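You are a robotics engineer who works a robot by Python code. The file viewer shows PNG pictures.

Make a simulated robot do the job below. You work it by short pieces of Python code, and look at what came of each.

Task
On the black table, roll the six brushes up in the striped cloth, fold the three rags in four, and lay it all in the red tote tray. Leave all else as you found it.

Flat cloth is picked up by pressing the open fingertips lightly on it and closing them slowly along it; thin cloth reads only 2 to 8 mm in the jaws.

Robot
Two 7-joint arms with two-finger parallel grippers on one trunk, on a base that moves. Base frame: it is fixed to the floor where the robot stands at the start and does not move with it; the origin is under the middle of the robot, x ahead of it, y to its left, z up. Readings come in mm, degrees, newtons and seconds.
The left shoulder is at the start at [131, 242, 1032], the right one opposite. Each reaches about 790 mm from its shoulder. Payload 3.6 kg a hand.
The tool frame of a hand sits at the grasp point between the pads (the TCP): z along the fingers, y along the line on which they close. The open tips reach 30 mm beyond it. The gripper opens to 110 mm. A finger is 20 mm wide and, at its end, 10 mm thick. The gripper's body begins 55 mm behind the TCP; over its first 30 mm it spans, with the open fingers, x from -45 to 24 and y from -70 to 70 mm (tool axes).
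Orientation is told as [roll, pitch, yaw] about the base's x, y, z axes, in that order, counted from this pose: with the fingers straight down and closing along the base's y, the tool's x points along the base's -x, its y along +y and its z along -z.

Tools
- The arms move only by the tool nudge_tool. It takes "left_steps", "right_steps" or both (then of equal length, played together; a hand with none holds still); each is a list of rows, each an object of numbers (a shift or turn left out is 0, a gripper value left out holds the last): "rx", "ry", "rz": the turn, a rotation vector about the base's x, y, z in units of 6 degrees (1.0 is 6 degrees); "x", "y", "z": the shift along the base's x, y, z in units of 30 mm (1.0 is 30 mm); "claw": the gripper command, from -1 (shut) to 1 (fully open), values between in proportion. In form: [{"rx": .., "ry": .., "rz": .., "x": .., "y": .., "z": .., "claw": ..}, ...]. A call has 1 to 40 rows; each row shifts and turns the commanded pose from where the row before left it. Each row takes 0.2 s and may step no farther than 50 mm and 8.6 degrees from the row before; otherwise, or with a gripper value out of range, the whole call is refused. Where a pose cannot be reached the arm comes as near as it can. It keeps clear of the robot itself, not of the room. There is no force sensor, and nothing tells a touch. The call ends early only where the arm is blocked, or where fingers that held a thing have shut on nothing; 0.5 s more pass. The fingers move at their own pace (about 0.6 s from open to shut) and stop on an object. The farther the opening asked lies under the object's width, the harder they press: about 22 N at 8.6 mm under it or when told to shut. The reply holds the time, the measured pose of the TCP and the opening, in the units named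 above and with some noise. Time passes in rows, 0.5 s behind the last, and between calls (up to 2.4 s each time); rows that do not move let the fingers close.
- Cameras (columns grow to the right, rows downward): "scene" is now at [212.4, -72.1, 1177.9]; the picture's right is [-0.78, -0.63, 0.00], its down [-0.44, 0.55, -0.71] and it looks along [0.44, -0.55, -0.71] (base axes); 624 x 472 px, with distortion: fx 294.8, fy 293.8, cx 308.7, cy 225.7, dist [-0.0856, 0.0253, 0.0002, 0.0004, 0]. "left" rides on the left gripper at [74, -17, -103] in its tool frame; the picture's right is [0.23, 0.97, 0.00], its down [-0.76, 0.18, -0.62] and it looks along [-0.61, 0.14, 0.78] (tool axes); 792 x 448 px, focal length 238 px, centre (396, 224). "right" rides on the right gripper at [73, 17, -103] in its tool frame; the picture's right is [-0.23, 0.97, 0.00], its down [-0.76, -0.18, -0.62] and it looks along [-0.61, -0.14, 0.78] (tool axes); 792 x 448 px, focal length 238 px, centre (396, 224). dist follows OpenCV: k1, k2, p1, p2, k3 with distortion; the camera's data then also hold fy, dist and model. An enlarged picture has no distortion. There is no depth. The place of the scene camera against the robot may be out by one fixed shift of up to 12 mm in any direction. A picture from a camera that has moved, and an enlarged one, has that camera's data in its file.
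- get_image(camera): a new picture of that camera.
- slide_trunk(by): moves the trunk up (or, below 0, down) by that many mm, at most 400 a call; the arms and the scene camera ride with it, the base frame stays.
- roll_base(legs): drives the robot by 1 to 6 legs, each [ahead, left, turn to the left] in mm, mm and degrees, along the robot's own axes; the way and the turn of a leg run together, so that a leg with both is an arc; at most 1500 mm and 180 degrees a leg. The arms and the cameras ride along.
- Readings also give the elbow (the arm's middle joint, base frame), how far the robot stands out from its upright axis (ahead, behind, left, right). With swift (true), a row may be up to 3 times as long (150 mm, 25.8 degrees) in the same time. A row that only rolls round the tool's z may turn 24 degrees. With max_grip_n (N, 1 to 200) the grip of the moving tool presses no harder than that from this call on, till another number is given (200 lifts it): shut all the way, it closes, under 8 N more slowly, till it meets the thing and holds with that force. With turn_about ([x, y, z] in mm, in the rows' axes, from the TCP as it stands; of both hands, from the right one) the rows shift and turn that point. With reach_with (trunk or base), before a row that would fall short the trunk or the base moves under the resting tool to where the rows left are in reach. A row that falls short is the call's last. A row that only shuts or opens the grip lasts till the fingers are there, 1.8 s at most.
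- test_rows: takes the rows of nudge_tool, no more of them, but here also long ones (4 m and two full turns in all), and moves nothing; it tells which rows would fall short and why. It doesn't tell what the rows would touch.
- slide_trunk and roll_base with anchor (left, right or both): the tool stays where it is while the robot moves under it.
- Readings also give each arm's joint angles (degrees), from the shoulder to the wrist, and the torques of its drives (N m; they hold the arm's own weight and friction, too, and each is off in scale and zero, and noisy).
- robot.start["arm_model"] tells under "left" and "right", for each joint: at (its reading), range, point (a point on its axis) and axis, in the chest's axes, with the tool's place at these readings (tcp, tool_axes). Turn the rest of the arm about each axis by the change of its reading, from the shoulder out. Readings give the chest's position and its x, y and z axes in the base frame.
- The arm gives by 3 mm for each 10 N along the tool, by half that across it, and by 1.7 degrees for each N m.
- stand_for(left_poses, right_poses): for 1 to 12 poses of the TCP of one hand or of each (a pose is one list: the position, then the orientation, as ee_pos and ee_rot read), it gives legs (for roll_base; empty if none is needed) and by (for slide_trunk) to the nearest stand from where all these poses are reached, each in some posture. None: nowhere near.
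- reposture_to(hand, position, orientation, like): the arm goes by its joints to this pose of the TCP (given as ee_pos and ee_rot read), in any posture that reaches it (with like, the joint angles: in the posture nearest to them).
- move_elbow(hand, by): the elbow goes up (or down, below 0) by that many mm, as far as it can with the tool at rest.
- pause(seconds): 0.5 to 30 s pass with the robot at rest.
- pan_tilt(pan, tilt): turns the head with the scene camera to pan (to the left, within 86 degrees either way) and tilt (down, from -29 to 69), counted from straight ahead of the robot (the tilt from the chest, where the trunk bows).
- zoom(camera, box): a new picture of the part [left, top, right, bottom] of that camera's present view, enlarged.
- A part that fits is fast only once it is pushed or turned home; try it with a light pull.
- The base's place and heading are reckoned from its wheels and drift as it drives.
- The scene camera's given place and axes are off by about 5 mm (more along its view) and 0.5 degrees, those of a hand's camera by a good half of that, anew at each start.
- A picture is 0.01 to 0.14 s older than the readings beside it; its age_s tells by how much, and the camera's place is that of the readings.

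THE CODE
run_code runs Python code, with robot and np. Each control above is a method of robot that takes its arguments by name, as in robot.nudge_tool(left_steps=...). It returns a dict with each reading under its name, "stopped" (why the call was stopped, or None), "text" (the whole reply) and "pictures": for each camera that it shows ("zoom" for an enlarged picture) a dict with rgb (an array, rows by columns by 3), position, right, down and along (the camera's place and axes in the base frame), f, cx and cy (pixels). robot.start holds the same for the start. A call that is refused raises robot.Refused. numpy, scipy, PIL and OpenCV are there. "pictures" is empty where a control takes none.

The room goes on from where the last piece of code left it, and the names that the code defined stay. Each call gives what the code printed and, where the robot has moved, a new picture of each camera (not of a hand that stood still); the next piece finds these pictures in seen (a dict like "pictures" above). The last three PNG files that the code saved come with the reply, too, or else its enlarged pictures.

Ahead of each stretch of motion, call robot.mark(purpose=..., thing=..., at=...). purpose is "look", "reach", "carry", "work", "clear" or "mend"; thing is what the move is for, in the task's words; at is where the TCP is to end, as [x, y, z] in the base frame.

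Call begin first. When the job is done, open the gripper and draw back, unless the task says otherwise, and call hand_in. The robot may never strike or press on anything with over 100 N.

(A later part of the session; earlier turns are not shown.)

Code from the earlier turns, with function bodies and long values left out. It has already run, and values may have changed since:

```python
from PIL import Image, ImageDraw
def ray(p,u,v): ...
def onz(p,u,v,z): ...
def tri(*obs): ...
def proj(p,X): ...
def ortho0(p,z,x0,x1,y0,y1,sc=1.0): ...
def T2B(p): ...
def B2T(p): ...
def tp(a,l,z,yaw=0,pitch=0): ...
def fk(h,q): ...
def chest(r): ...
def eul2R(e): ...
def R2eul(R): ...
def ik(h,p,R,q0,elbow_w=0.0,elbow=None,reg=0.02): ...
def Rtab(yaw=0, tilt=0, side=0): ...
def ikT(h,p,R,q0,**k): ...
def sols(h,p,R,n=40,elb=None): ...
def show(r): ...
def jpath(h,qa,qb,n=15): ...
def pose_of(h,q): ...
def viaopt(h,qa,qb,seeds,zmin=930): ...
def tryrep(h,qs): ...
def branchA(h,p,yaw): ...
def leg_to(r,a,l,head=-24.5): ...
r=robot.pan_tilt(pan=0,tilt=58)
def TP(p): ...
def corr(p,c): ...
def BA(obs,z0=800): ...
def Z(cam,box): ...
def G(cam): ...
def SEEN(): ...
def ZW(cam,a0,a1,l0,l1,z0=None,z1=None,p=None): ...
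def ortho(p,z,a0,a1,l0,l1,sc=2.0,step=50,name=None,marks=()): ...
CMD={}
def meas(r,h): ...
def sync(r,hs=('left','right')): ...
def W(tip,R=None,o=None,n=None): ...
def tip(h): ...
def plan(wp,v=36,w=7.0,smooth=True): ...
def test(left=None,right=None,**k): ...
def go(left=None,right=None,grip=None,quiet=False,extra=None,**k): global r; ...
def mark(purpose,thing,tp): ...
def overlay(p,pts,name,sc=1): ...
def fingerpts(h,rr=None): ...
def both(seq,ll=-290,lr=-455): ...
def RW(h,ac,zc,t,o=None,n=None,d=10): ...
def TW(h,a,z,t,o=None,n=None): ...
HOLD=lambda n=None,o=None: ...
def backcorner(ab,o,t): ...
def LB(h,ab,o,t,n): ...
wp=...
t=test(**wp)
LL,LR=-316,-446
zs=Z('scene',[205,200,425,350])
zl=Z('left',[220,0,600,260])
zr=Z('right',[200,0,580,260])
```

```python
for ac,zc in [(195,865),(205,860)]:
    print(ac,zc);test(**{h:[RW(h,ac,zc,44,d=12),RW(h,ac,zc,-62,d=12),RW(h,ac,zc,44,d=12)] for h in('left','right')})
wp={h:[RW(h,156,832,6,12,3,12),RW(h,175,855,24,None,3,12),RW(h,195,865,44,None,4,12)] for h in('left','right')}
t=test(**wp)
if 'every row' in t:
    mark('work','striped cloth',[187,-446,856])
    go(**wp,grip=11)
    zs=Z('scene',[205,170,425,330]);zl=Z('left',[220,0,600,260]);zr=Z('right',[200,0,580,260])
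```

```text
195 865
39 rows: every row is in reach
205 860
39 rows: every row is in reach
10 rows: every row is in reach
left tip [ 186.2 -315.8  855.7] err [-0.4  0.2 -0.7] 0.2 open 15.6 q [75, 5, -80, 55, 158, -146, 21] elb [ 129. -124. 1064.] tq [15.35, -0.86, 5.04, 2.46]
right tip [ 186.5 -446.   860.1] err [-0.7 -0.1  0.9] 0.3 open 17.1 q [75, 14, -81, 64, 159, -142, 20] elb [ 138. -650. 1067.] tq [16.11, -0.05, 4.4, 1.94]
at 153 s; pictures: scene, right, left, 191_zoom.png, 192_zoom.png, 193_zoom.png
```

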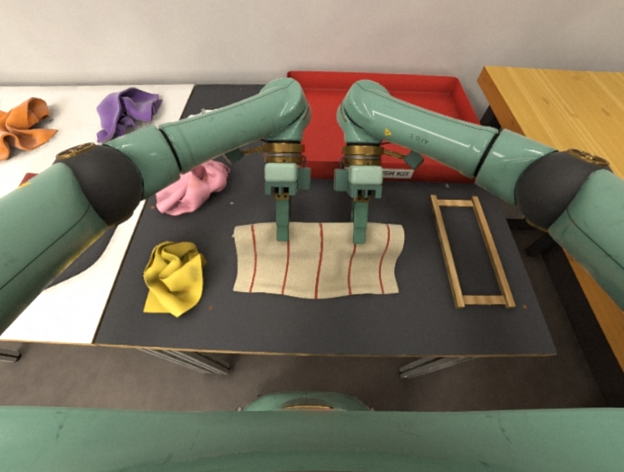

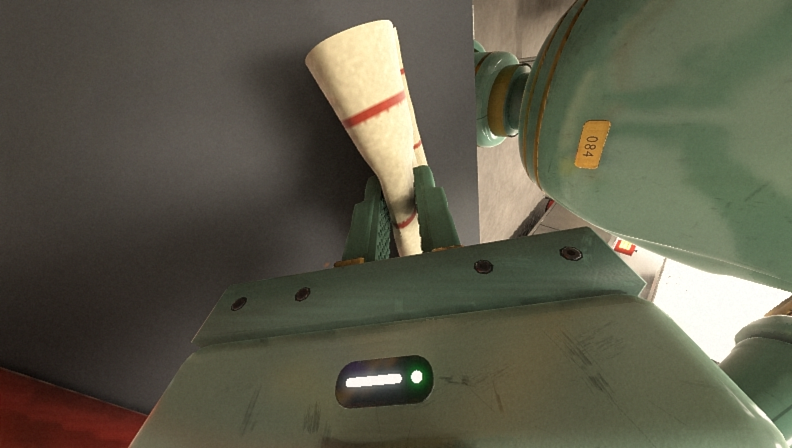

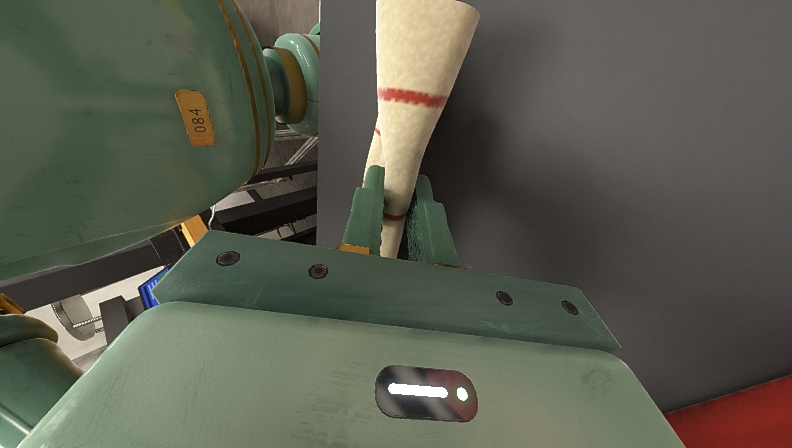

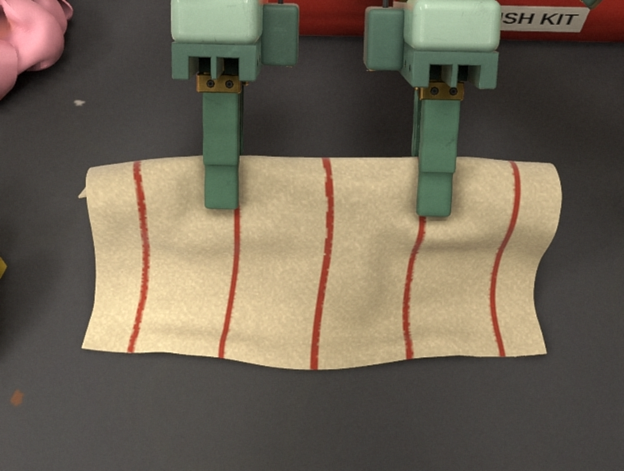

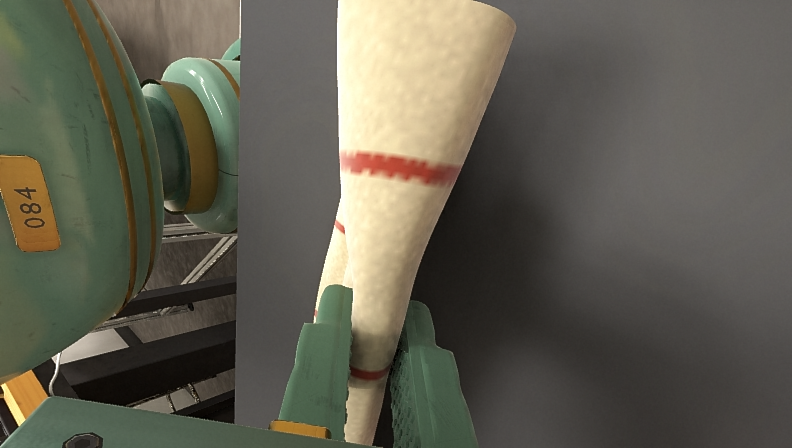

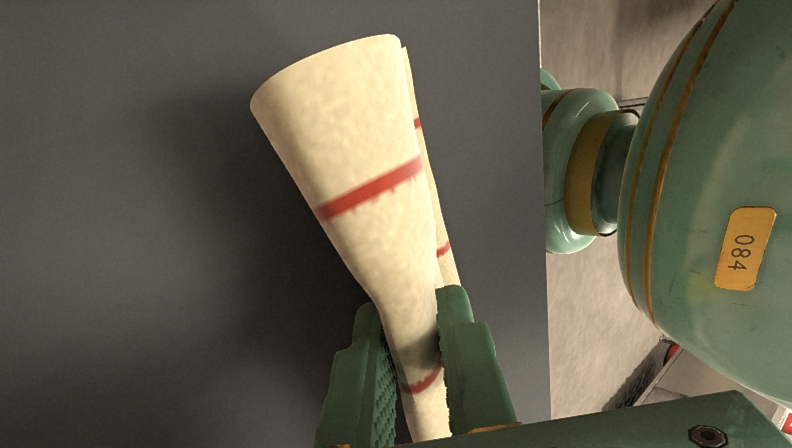

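```python
CMD['left'][2]=16
wp=dict(left=[RW('left',195,865,44,36,2,12),RW('left',191,860,25,66,3,12),RW('left',189,857,-15,72,None,16),RW('left',189,857,-62,72,None,19)])
t=test(**wp)
if 'every row' in t:
    mark('reach','striped cloth',[205,-316,848])
    go(**wp,grip=11)
    zs=Z('scene',[205,170,425,330]);zl=Z('left',[220,0,600,260]);zr=Z('right',[200,0,580,260])
```

```text
18 rows: every row is in reach
left tip [ 204.1 -316.1  848. ] err [-1.6 -0.1  0. ] 0.2 open 72.2 q [54, 23, -100, 121, 23, -124, 48] elb [ 47. -30. 973.] tq [8.77, -1.28, 4.94, 3.88]
at 160 s; pictures: scene, left, 197_zoom.png, 198_zoom.png, 199_zoom.png
```

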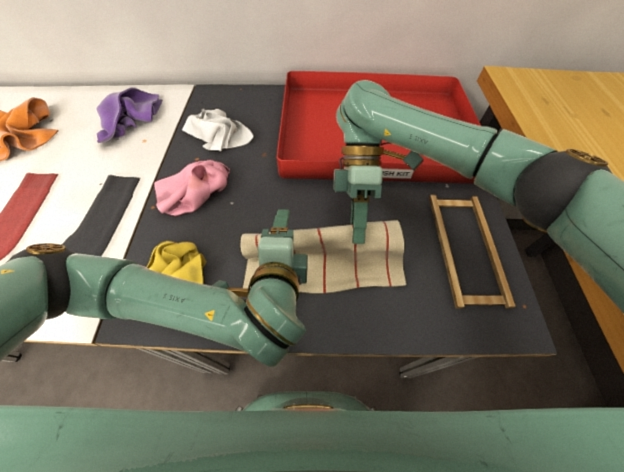

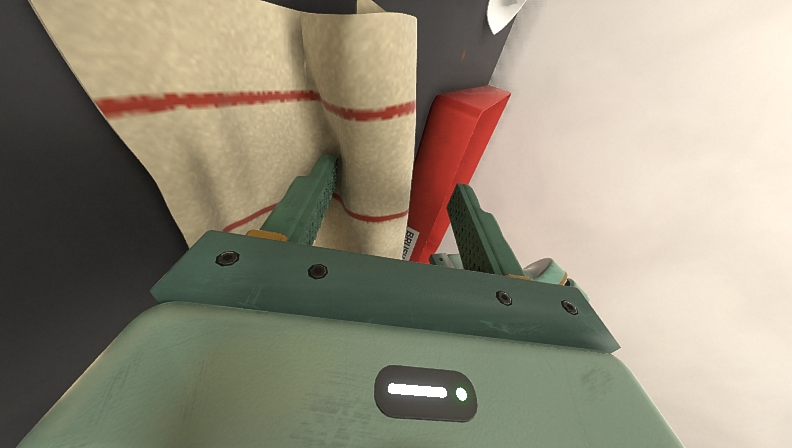

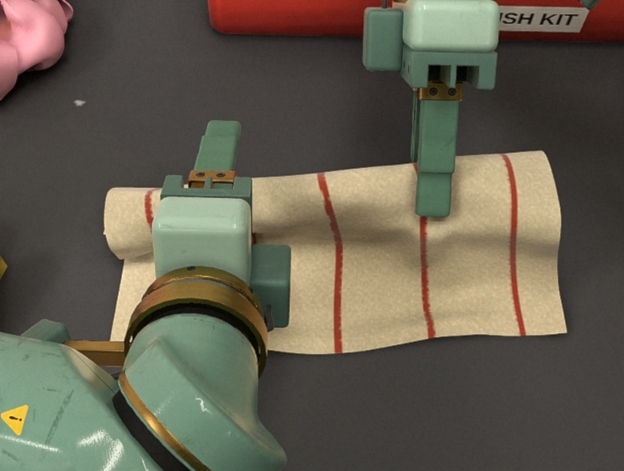

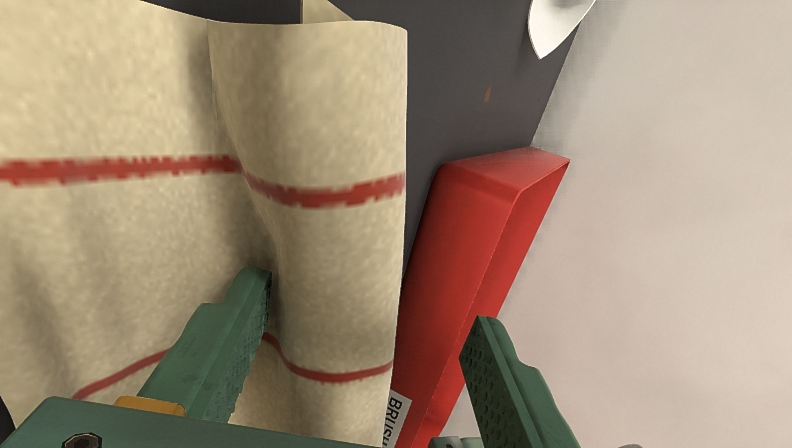

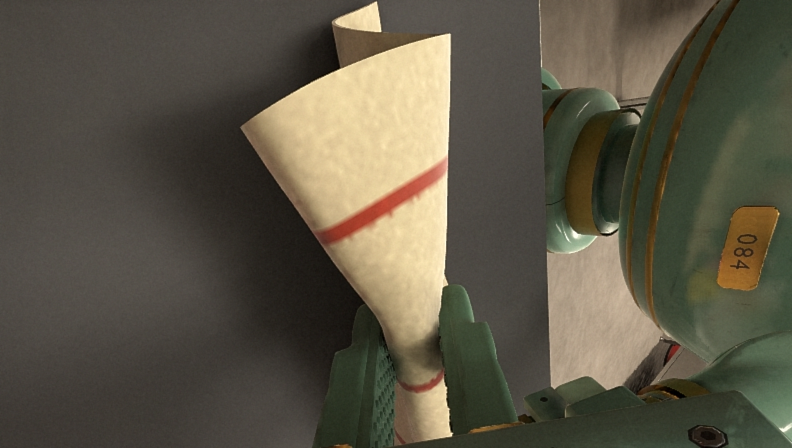

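```python
def line2(p,u,v):
    o,d=ray(p,u,v);return o[[0,2]],d[[0,2]]/np.linalg.norm(d[[0,2]])
def isect(l1,l2):
    t=np.linalg.solve(np.array([l1[1],-l2[1]]).T,l2[0]-l1[0]);return l1[0]+t[0]*l1[1]
for a,b in [((200,181),(396,330)),((200,252),(272,320)),((200,181),(272,320)),((200,252),(396,330))]:
    print(isect(line2(zs,*a),line2(zl,*b)))
print(np.array(fingerpts('left'))[:4])
```

```text
[196.9 861.3]
[156.2 841.2]
[250.9 771.7]
[137.4 879.4]
[[ 187.  -326.   816.2]
 [ 182.3 -326.   807.4]
 [ 221.2 -326.2  879.8]
 [ 225.9 -326.2  888.6]]
at 160 s; pictures: none, as the robot has not moved
```

```python
mark('work','striped cloth',[205,-316,848])
go(left=[RW('left',186,855,-62,42,4,19),RW('left',186,855,-62,16,5,19)],grip=11,smooth=False)
CMD['right'][2]=17
wp=dict(right=[RW('right',195,865,44,38,3,12),RW('right',189,858,25,68,3,12),RW('right',186,854,-15,74,None,16),RW('right',184,853,-62,74,None,19)])
t=test(**wp)
if 'every row' in t:
    mark('reach','striped cloth',[201,-446,848])
    go(**wp,grip=11);print(r['left_opening'])
    zs=Z('scene',[205,170,425,330]);zl=Z('left',[220,0,600,260]);zr=Z('right',[200,0,580,260])
```

```text
left tip [ 201.5 -315.2  845.4] err [-1.2  0.7 -0.6] 0.3 open 20.5 q [53, 23, -100, 121, 22, -124, 49] elb [ 44. -29. 970.] tq [9.16, -2.1, 5.2, 4.77]
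19 rows: every row is in reach
STOPPED clock: 164.8
left_ee_pos: [482.7, -338.4, 860.4]
left_ee_rot: [61.9, 0.2, -114.6]
left_opening: 16.3
left_joint angles: [54.0, 22.5, -100.8, 121.5, 23.2, -125.1, 49.4]
left_joint torques: [8.62, -1.15, 5.15, 4.91, -0.9, -0.67, -0.05]
left_elbow: [484.9, -25.0, 973.1]
right_ee_pos: [457.5, -469.4, 881.2]
right_ee_rot: [44.0, 0.1, 65.4]
right_opening: 31.5
right_joint angles: [75.1, 13.3, -81.4, 63.2, 158.7, -141.9, 20.4]
right_joint torques: [16.27, -0.85, 4.34, 1.93, 0.67, 0.07, 0.0]
right_elbow: [310.1, -625.8, 1067.0]
right joints allow a turn about the tool's z of: [170.0, -210.0]
trunk travel left (down, up): [-302.0, 461.0]
robot x, y, heading: [95.6, -222.0, -23.2]
stands out: [620.0, 310.0, 390.0, 360.0]
chest position: [142.2, -243.0, 1188.3]
chest axes: [[0.909, -0.3901, -0.1467], [0.3944, 0.919, 0.0001], [0.1348, -0.0579, 0.9892]]
head pan, tilt: [0.0, 57.9]
stopped in row 2 (left hand): the held thing left the tool; the commanded pose is now the measured one
t 164.8 stopped stopped in row 2 (left hand): the held thing left the tool; the commanded pose is now the measured one
  left T [ 175.6 -316.   860.4] tip [ 202.  -316.   846.3] eul [ 61.9   0.2 -90.1] open 16.3 q [54, 22, -101, 122, 23, -125, 49] elb [ 48. -30. 973.]
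  right T [ 207.  -445.7  881.2] tip [ 186.1 -445.7  859.6] eul [44.   0.1 89.9] open 31.5 q [75, 13, -81, 63, 159, -142, 20] elb [ 138. -649. 1067.]
  base [-224.9 -370.7] -23.2 chest [-173.8 -370.4 1188.3]
Traceback (most recent call last):
  File "code52", line 9, in <module>
    go(**wp,grip=11);print(r['left_opening'])
    ~~^^^^^^^^^^^^^^
  File "code19", line 67, in go
    print('STOPPED',r['text']);sync(r,list(wp));show(r);raise RuntimeError('stopped')
                                                        ^^^^^^^^^^^^^^^^^^^^^^^^^^^^^
RuntimeError: stopped
at 165 s; pictures: scene, right, left
```

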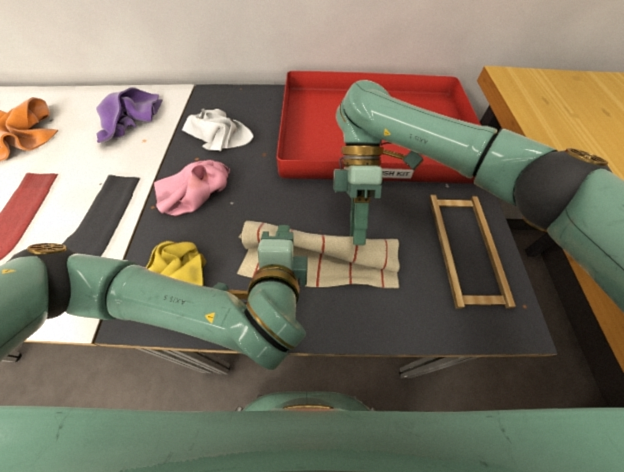

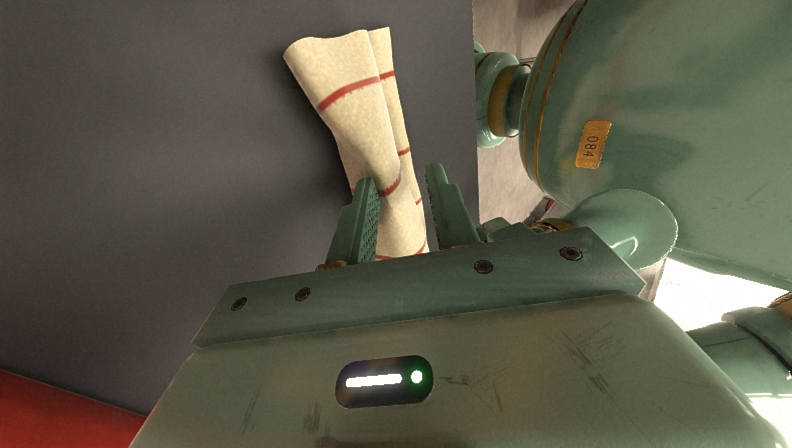

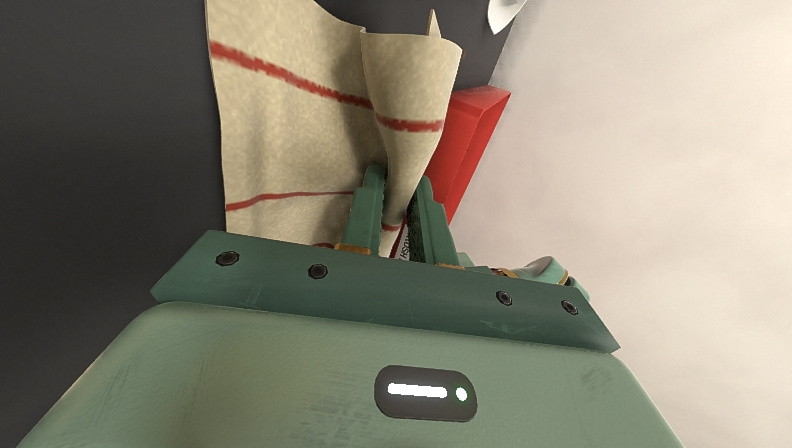

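```python
zs=Z('scene',[215,190,425,320]);zl=Z('left',[200,0,560,260]);zr=Z('right',[220,0,540,260])
```

```text
at 165 s; pictures: 205_zoom.png, 206_zoom.png, 207_zoom.png
```

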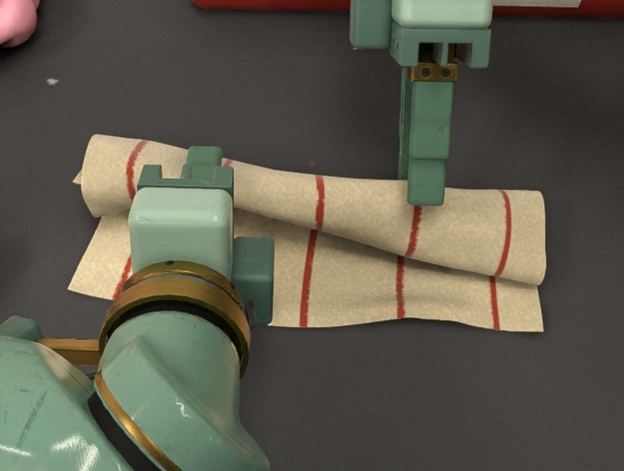

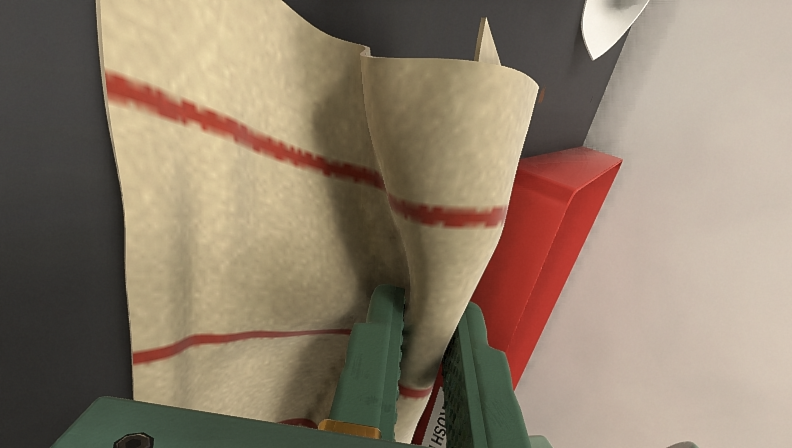

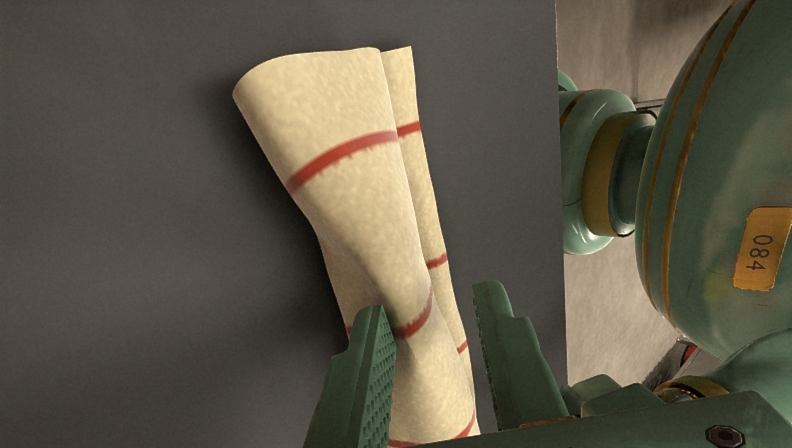

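```python
print('tail end',[onz(zs,u,v,799) for u,v in [(68,290),(116,300),(303,327),(400,318),(497,330),(543,331)]])
print('tail end L',onz(zl,106,85,799),onz(zl,135,358,799))
print('stripe4 roll back/front',onz(zs,414,256,808),onz(zs,416,186,822),'stripe5',onz(zs,498,275,806),onz(zs,505,190,815))
print(tri((zs,543,331),(zr,411,46)))
print(tri((zs,68,290),(G('left'),206,0)))
print('left end',tri((zs,72,182),(zl,486,18)))
```

```text
tail end [array([ 138.1, -228.4,  799. ]), array([ 132.3, -259.8,  799. ]), array([ 118.2, -378.6,  799. ]), array([ 126.1, -439.2,  799. ]), array([ 120.1, -499.2,  799. ]), array([ 120.4, -527.7,  799. ])]
tail end L [ 135.4 -259.   799. ] [ 128.4 -319.2  799. ]
stripe4 roll back/front [ 164.7 -448.8  808. ] [ 208.5 -450.6  822. ] stripe5 [ 154.1 -501.8  806. ] [ 211.4 -510.5  815. ]
(array([ 118.4, -525.6,  804.3]), [0.4, 0.4])
(array([ 116.5, -242.5,  840.1]), [4.9, 4.9])
left end (array([ 189.1, -232.5,  848.7]), [0.3, 0.3])
at 165 s; pictures: none, as the robot has not moved
```

```python
CMD['left'][2]=16;CMD['right'][2]=31.5
mark('mend','striped cloth',[200,-316,819])
go(left=[TW('left',202,828,-53,16,2),TW('left',202,818,-46,16,2),TW('left',207,823,-46,31,2),TW('left',184,848,-42,36,3),TW('left',184,862,-15,60,4),TW('left',186,855,0,70,3)],
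   right=[TW('right',190,864,36,36,2),TW('right',190,866,28,44,2),TW('right',188,864,18,54,2),TW('right',186,860,8,66,3),TW('right',186,856,0,70,4),TW('right',186,855,0,70,3)],grip=200)
zs=Z('scene',[215,190,425,320]);zl=Z('left',[220,0,600,260]);zr=Z('right',[200,0,580,260])
ortho(zr,815,80,260,-560,-350,3,name='c.png',step=20);ortho(zl,812,80,260,-400,-190,3,name='b.png',step=20);Image.fromarray(zs['rgb']).save('a.png')
```

```text
left tip [ 184.1 -316.2  855.8] err [-1.8 -0.1  0.8] 0.3 open 69.9 q [64, 19, -71, 106, 107, -131, 34] elb [  92.  -46. 1020.] tq [11.81, -1.07, 5.92, 3.46]
right tip [ 186.4 -446.7  858.6] err [-0.2 -0.7  0.6] 0.2 open 69.2 q [66, 26, -73, 111, 108, -126, 33] elb [ 103. -721. 1037.] tq [12.1, 0.24, 4.77, 3.0]
at 169 s; pictures: scene, right, left, c.png, b.png, a.png
```

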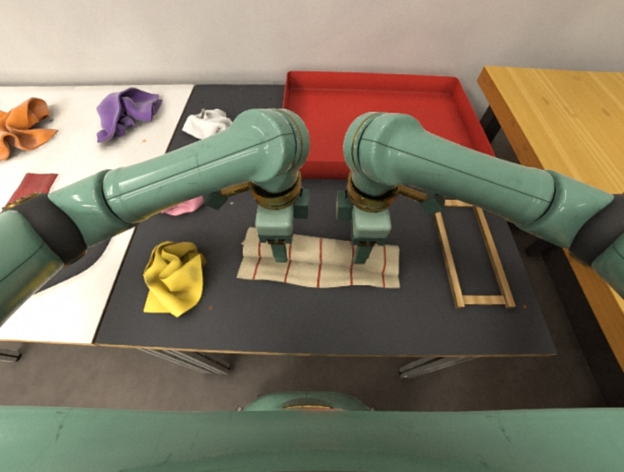

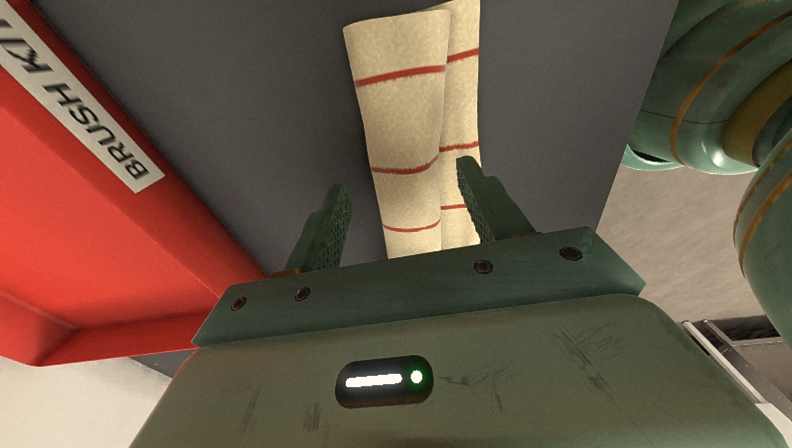

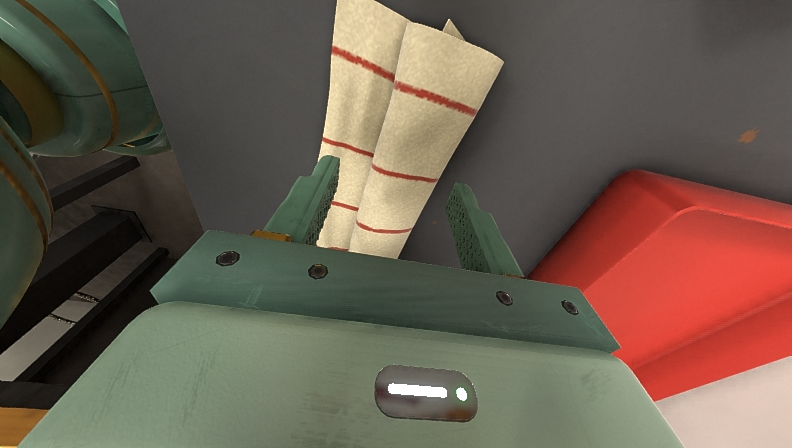

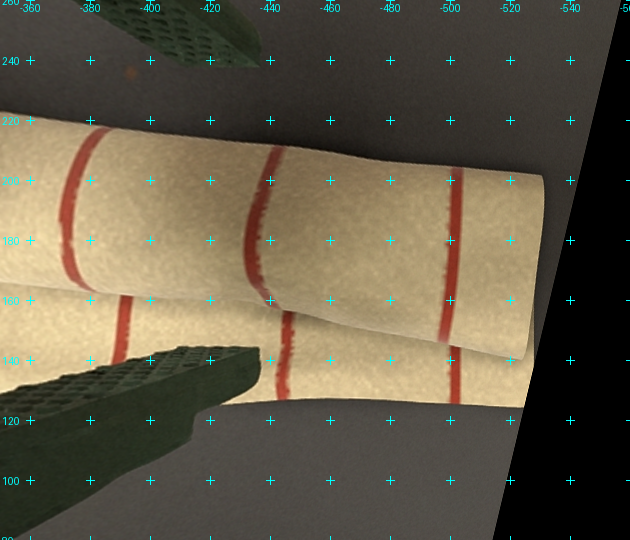

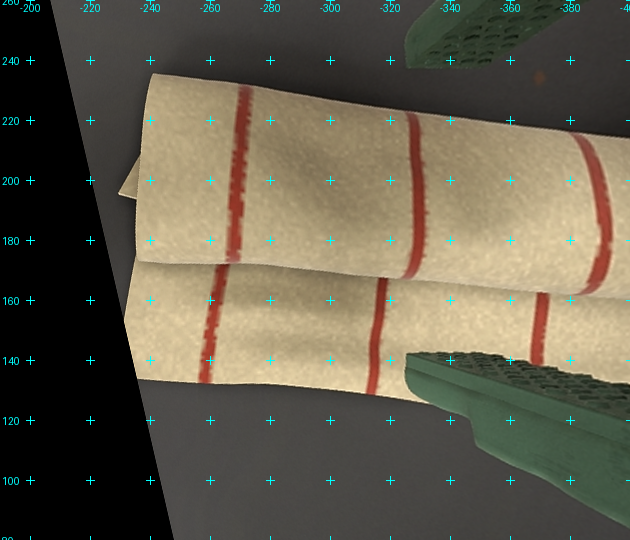

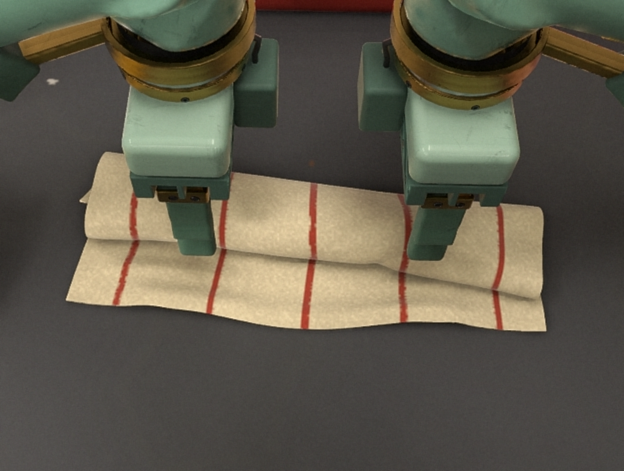

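```python
mark('reach','striped cloth',[184,-446,805])
go(left=[TW('left',196,826,0,70,2),TW('left',196,802,0,70,3)],right=[TW('right',183,826,0,70,2),TW('right',183,802,0,70,3)])
mark('work','striped cloth',[190,-446,805])
go(left=[TW('left',193,802,0,40,5),TW('left',190,802,0,8,6)],right=[TW('right',187,802,0,40,5),TW('right',190,802,0,8,6)],grip=11,smooth=False)
mark('work','striped cloth',[228,-446,905])
go(**both([(196,840,0,None,3),(228,908,0,None,5)],LL,LR),grip=11)
zs=Z('scene',[215,150,425,320]);zl=Z('left',[220,0,600,260]);zr=Z('right',[200,0,580,260])
```

```text
left tip [ 194.4 -315.7  802.7] err [-1.6  0.4  0.7] 0.2 open 69.9 q [56, 18, -69, 100, 95, -125, 23] elb [ 72. -55. 988.] tq [12.1, -1.54, 5.54, 3.93]
right tip [ 183.7 -446.6  805.4] err [ 0.1 -0.6  0.4] 0.2 open 69.2 q [57, 26, -71, 107, 97, -122, 26] elb [  80. -716.  999.] tq [12.52, -0.12, 4.57, 3.44]
left tip [ 189.5 -315.8  803.5] err [-0.5  0.2  1.5] 0.2 open 19.4 q [56, 18, -69, 100, 95, -126, 24] elb [ 70. -55. 987.] tq [10.17, -1.77, 4.74, 3.66]
right tip [ 190.3 -446.4  807.2] err [-0.2 -0.3  2.2] 0.4 open 19.4 q [58, 25, -71, 106, 97, -122, 25] elb [  83. -713. 1002.] tq [10.91, -0.18, 3.79, 3.31]
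left tip [ 227.1 -315.8  908.7] err [-0.8  0.1  0.7] 0.3 open 19.0 q [73, 17, -69, 99, 117, -134, 32] elb [ 120.  -56. 1064.] tq [13.84, -1.44, 6.13, 3.1]
right tip [ 228.7 -446.3  911.9] err [ 0.2 -0.2  0.9] 0.2 open 19.4 q [75, 25, -71, 104, 118, -130, 32] elb [ 127. -710. 1076.] tq [14.84, 0.27, 5.5, 2.24]
at 178 s; pictures: scene, right, left, 217_zoom.png, 218_zoom.png, 219_zoom.png
```

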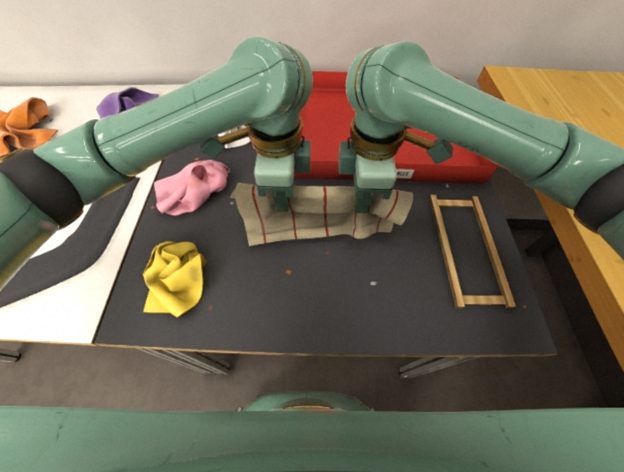

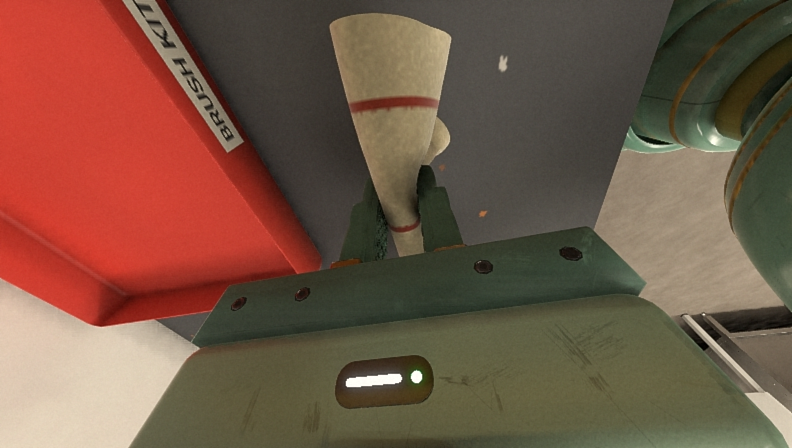

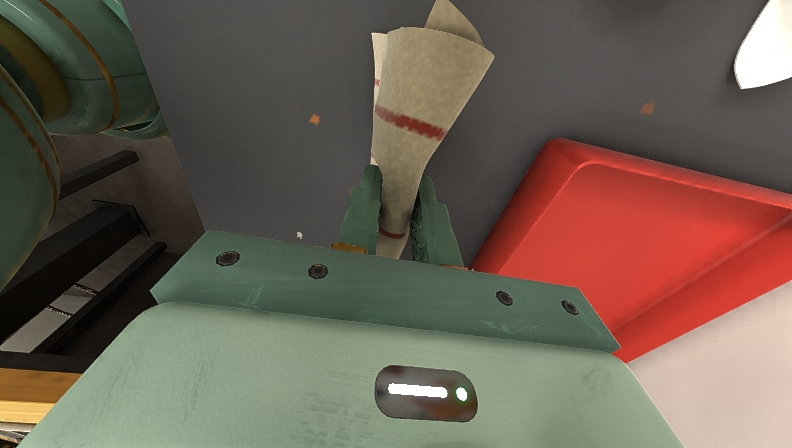

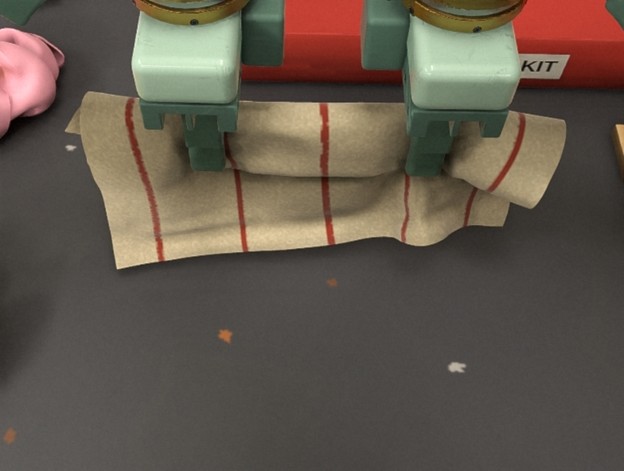

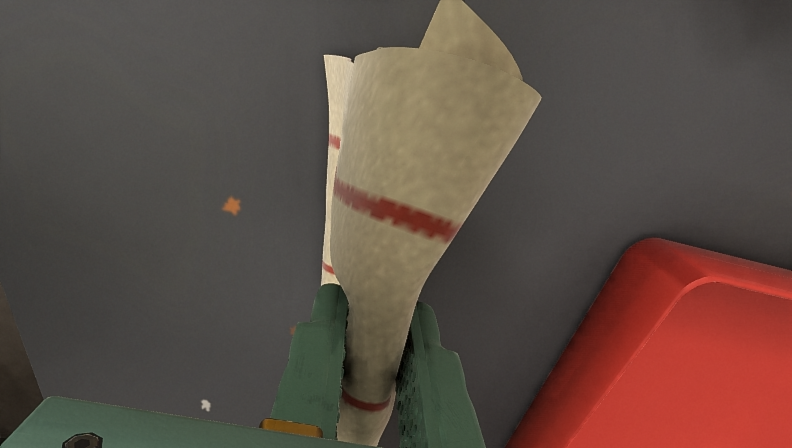

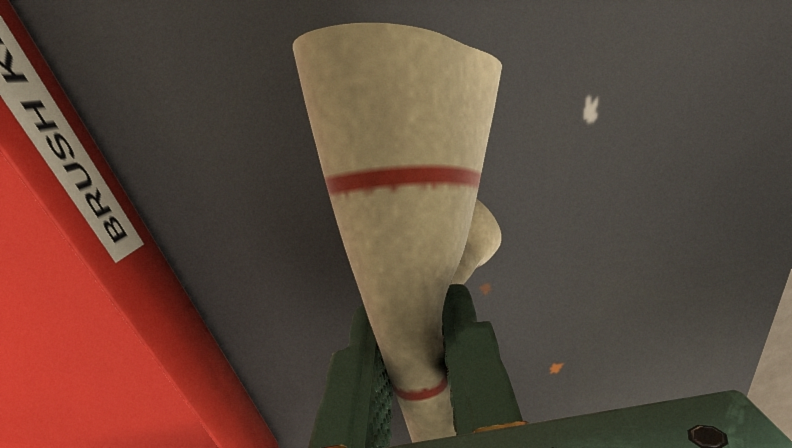

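```python
print(tri((zs,117,268),(zl,324,55)))
wp=both([(214,884,-3,None,2),(180,850,-9,None,3),(148,824,-16,None,3),(126,810,-22,None,3)],LL,LR)
t=test(**wp)
if 'every row' in t:
    mark('work','striped cloth',[126,-446,812])
    go(**wp,grip=11)
    zs=Z('scene',[215,190,425,340]);zl=Z('left',[280,0,640,260]);zr=Z('right',[160,0,520,260])
```

```text
(array([ 189.9, -245.1,  810.1]), [0.2, 0.2])
11 rows: every row is in reach
left tip [ 124.8 -316.   810.3] err [-1.2 -0.1  0.3] 0.2 open 17.9 q [50, 22, -82, 126, 71, -132, 46] elb [ 37. -31. 963.] tq [9.16, -3.04, 4.8, 4.61]
right tip [ 126.8 -445.9  813.4] err [0.5 0.1 0.5] 0.3 open 18.2 q [52, 29, -84, 130, 72, -129, 48] elb [  53. -733.  980.] tq [9.58, -0.6, 3.94, 4.4]
at 183 s; pictures: scene, right, left, 223_zoom.png, 224_zoom.png, 225_zoom.png
```

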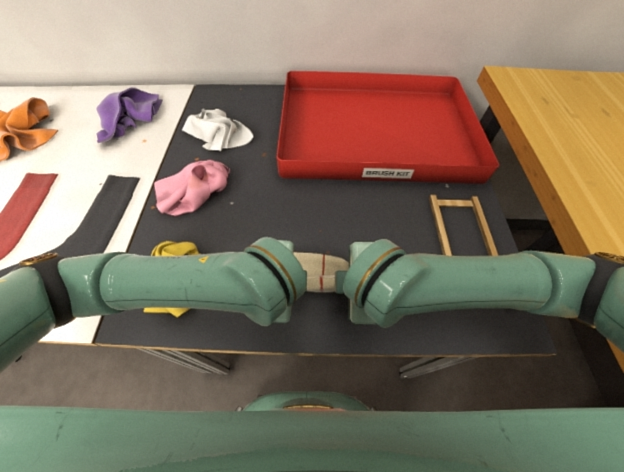

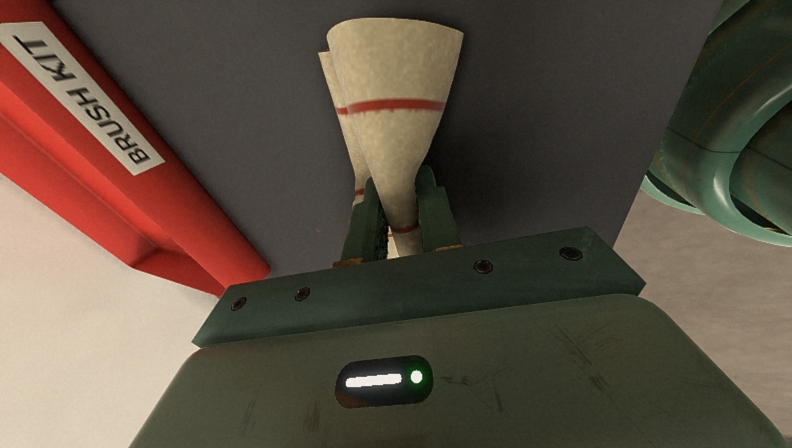

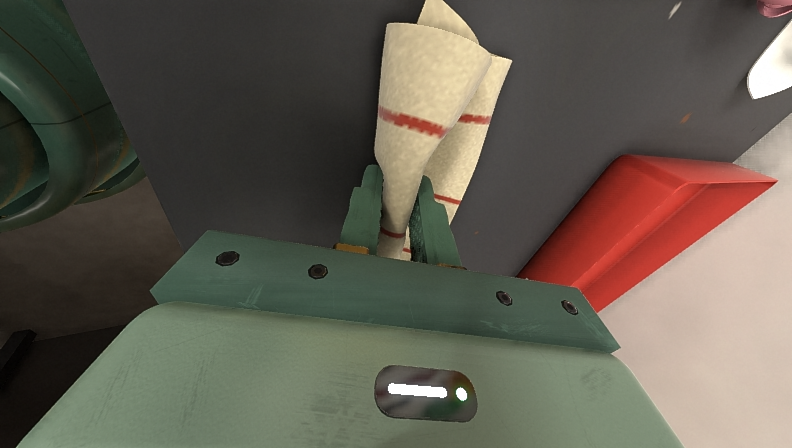

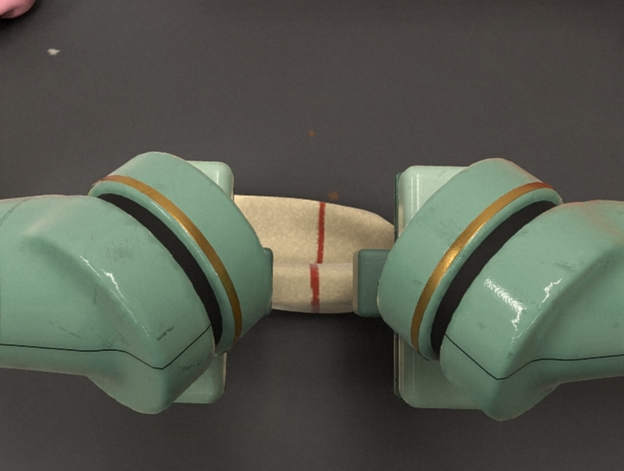

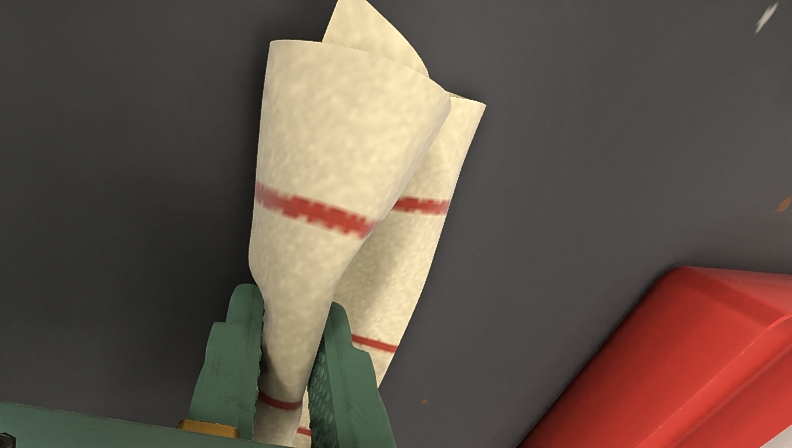

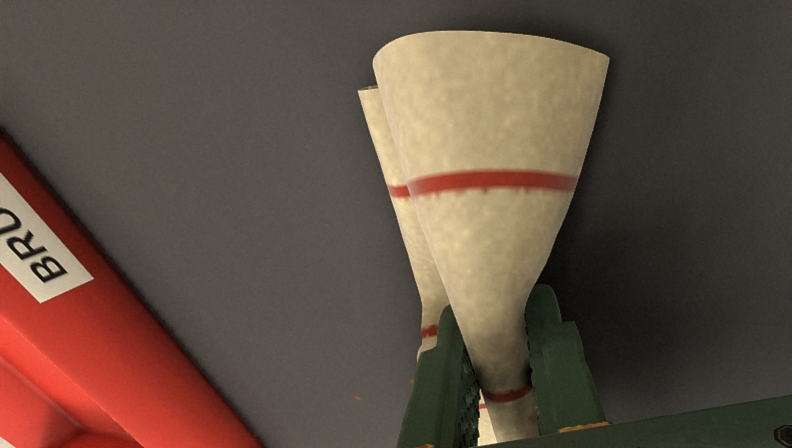

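```python
z1=Z('left',[470,30,550,130]);z2=Z('right',[295,25,375,125])
print(onz(zl,485,103,800),onz(zl,448,207,800),onz(zl,397,350,800),onz(zr,358,90,803),onz(zr,388,190,803),onz(zr,421,333,803),onz(zs,322,202,800))
```

```text
[ 184.4 -238.8  800. ] [ 188.4 -271.8  800. ] [ 196.5 -339.2  800. ] [ 161.2 -522.6  803. ] [ 163.6 -493.4  803. ] [ 174.1 -432.9  803. ] [ 183.8 -390.3  800. ]
at 186 s; pictures: 227_zoom.png, 228_zoom.png
```

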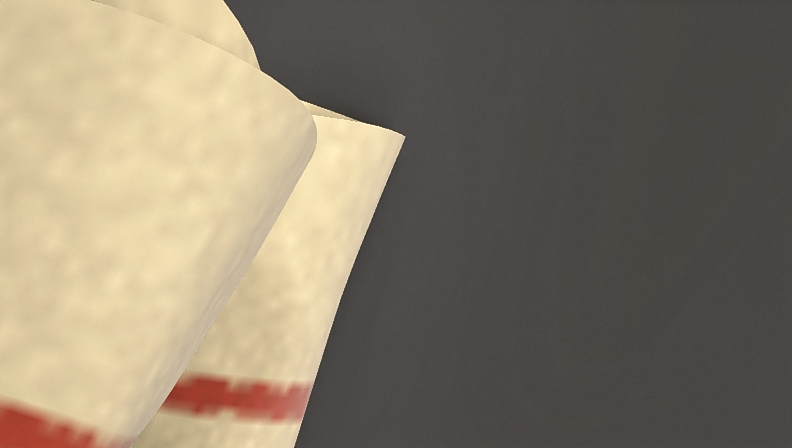

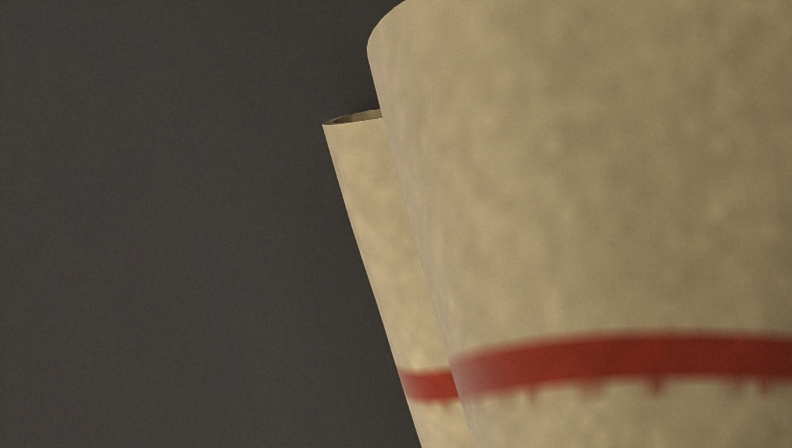

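```python
wp=both([(135,850,-22,None,2),(185,915,-25,None,3),(290,928,-30,None,5)],LL,LR)
t=test(**wp)
if 'every row' in t:
    mark('mend','striped cloth',[290,-446,928])
    go(**wp,grip=11)
    zs=Z('scene',[215,120,425,290]);zl=Z('left',[220,0,600,260]);zr=Z('right',[200,0,580,260])
```

```text
10 rows: every row is in reach
left tip [ 289.1 -315.7  928.7] err [-1.   0.2  0.7] 0.2 open 17.5 q [65, 18, -66, 110, 79, -129, 26] elb [ 100.  -53. 1029.] tq [12.52, -1.76, 5.97, 3.71]
right tip [ 291.1 -446.4  931.8] err [ 0.5 -0.4  0.7] 0.3 open 18.2 q [64, 24, -64, 114, 81, -129, 27] elb [ 104. -711. 1032.] tq [13.5, -0.07, 4.75, 3.37]
at 191 s; pictures: scene, right, left, 231_zoom.png, 232_zoom.png, 233_zoom.png
```

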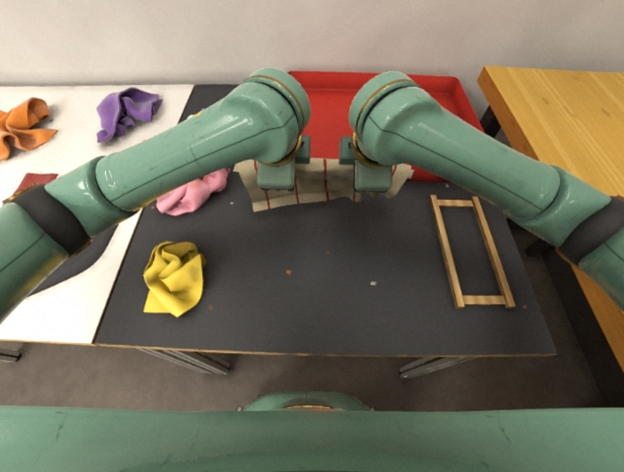

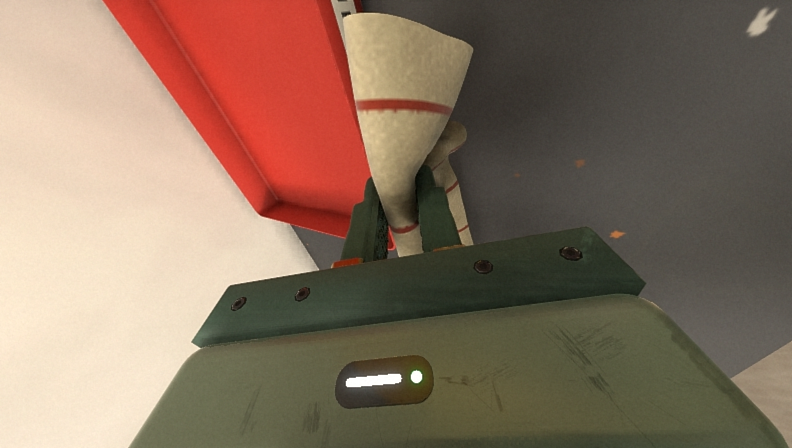

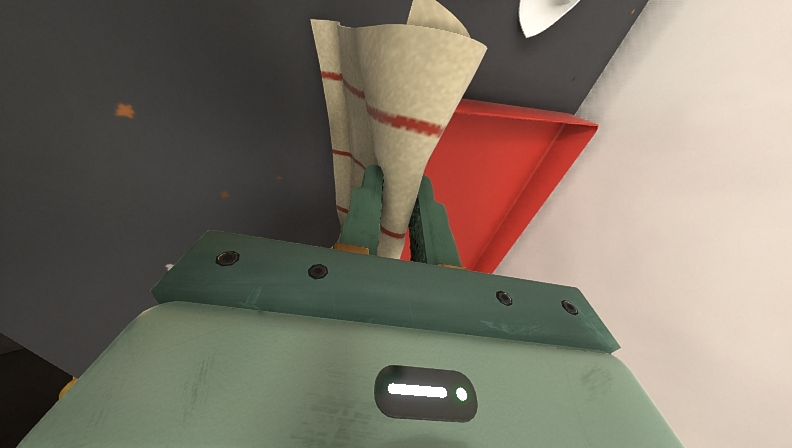

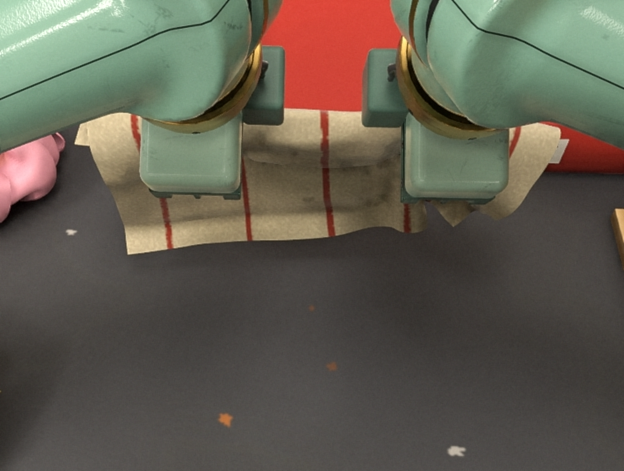

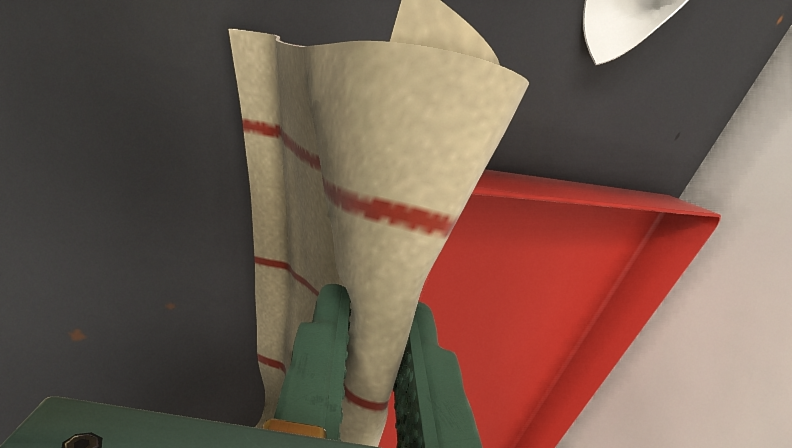

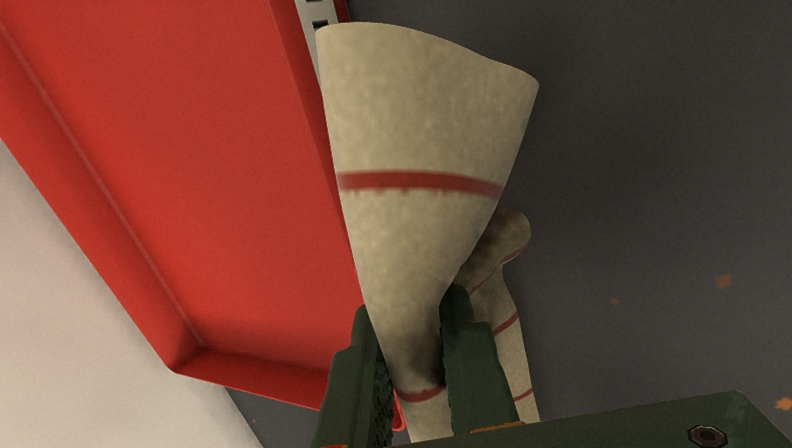

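```python
print(tri((zs,127,254),(zl,229,29)),tri((zs,170,249),(zl,243,126)),tri((zs,250,241),(zl,255,261)),tri((zs,331,237),(zl,258,358)),tri((zs,331,237),(zr,517,318)))
z2=Z('scene',[325,165,425,215]);z3=Z('right',[410,100,490,200])
```

```text
(array([ 266.3, -244.5,  823.4]), [1.0, 1.0]) (array([ 272.3, -276.3,  823.7]), [1.4, 1.4]) (array([ 278. , -336.3,  830.1]), [2.0, 2.0]) (array([ 280.5, -396.5,  835.5]), [2.6, 2.6]) (array([ 282.8, -393.4,  836.6]), [5.4, 5.4])
at 194 s; pictures: 235_zoom.png, 236_zoom.png
```

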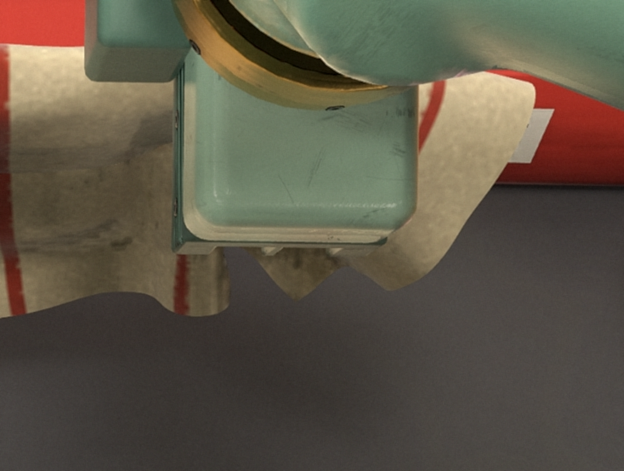

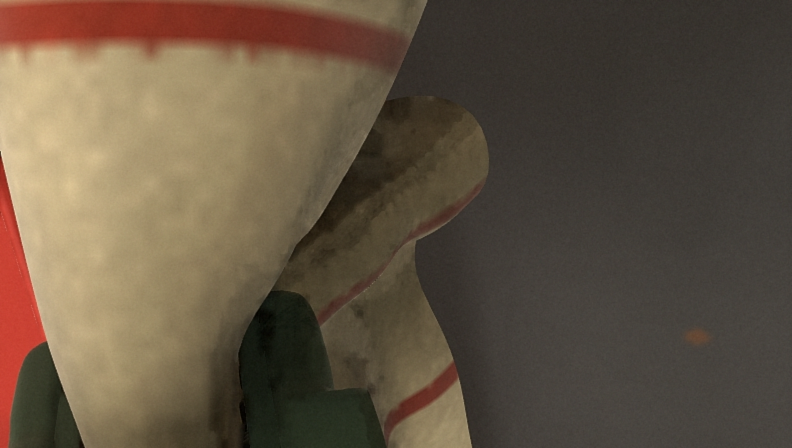

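```python
wp=both([(272,898,-30,None,2),(205,878,-26,None,4),(150,838,-22,None,4),(112,810,-20,None,3)],LL,LR)
t=test(**wp)
if 'every row' in t:
    mark('work','striped cloth',[112,-446,812])
    go(**wp,grip=11)
    zs=Z('scene',[215,190,425,340]);zl=Z('left',[340,0,640,260]);zr=Z('right',[160,0,460,260])
```

```text
13 rows: every row is in reach
left tip [ 110.1 -316.2  810.6] err [-1.9 -0.3  0.6] 0.1 open 17.5 q [48, 22, -82, 127, 74, -135, 48] elb [ 31. -33. 957.] tq [8.42, -2.05, 4.69, 4.37]
right tip [ 112.9 -446.5  813.5] err [ 0.3 -0.4  0.5] 0.3 open 18.2 q [46, 28, -80, 132, 74, -135, 49] elb [  35. -729.  962.] tq [8.72, -0.04, 3.58, 4.47]
at 200 s; pictures: scene, right, left, 239_zoom.png, 240_zoom.png, 241_zoom.png
```

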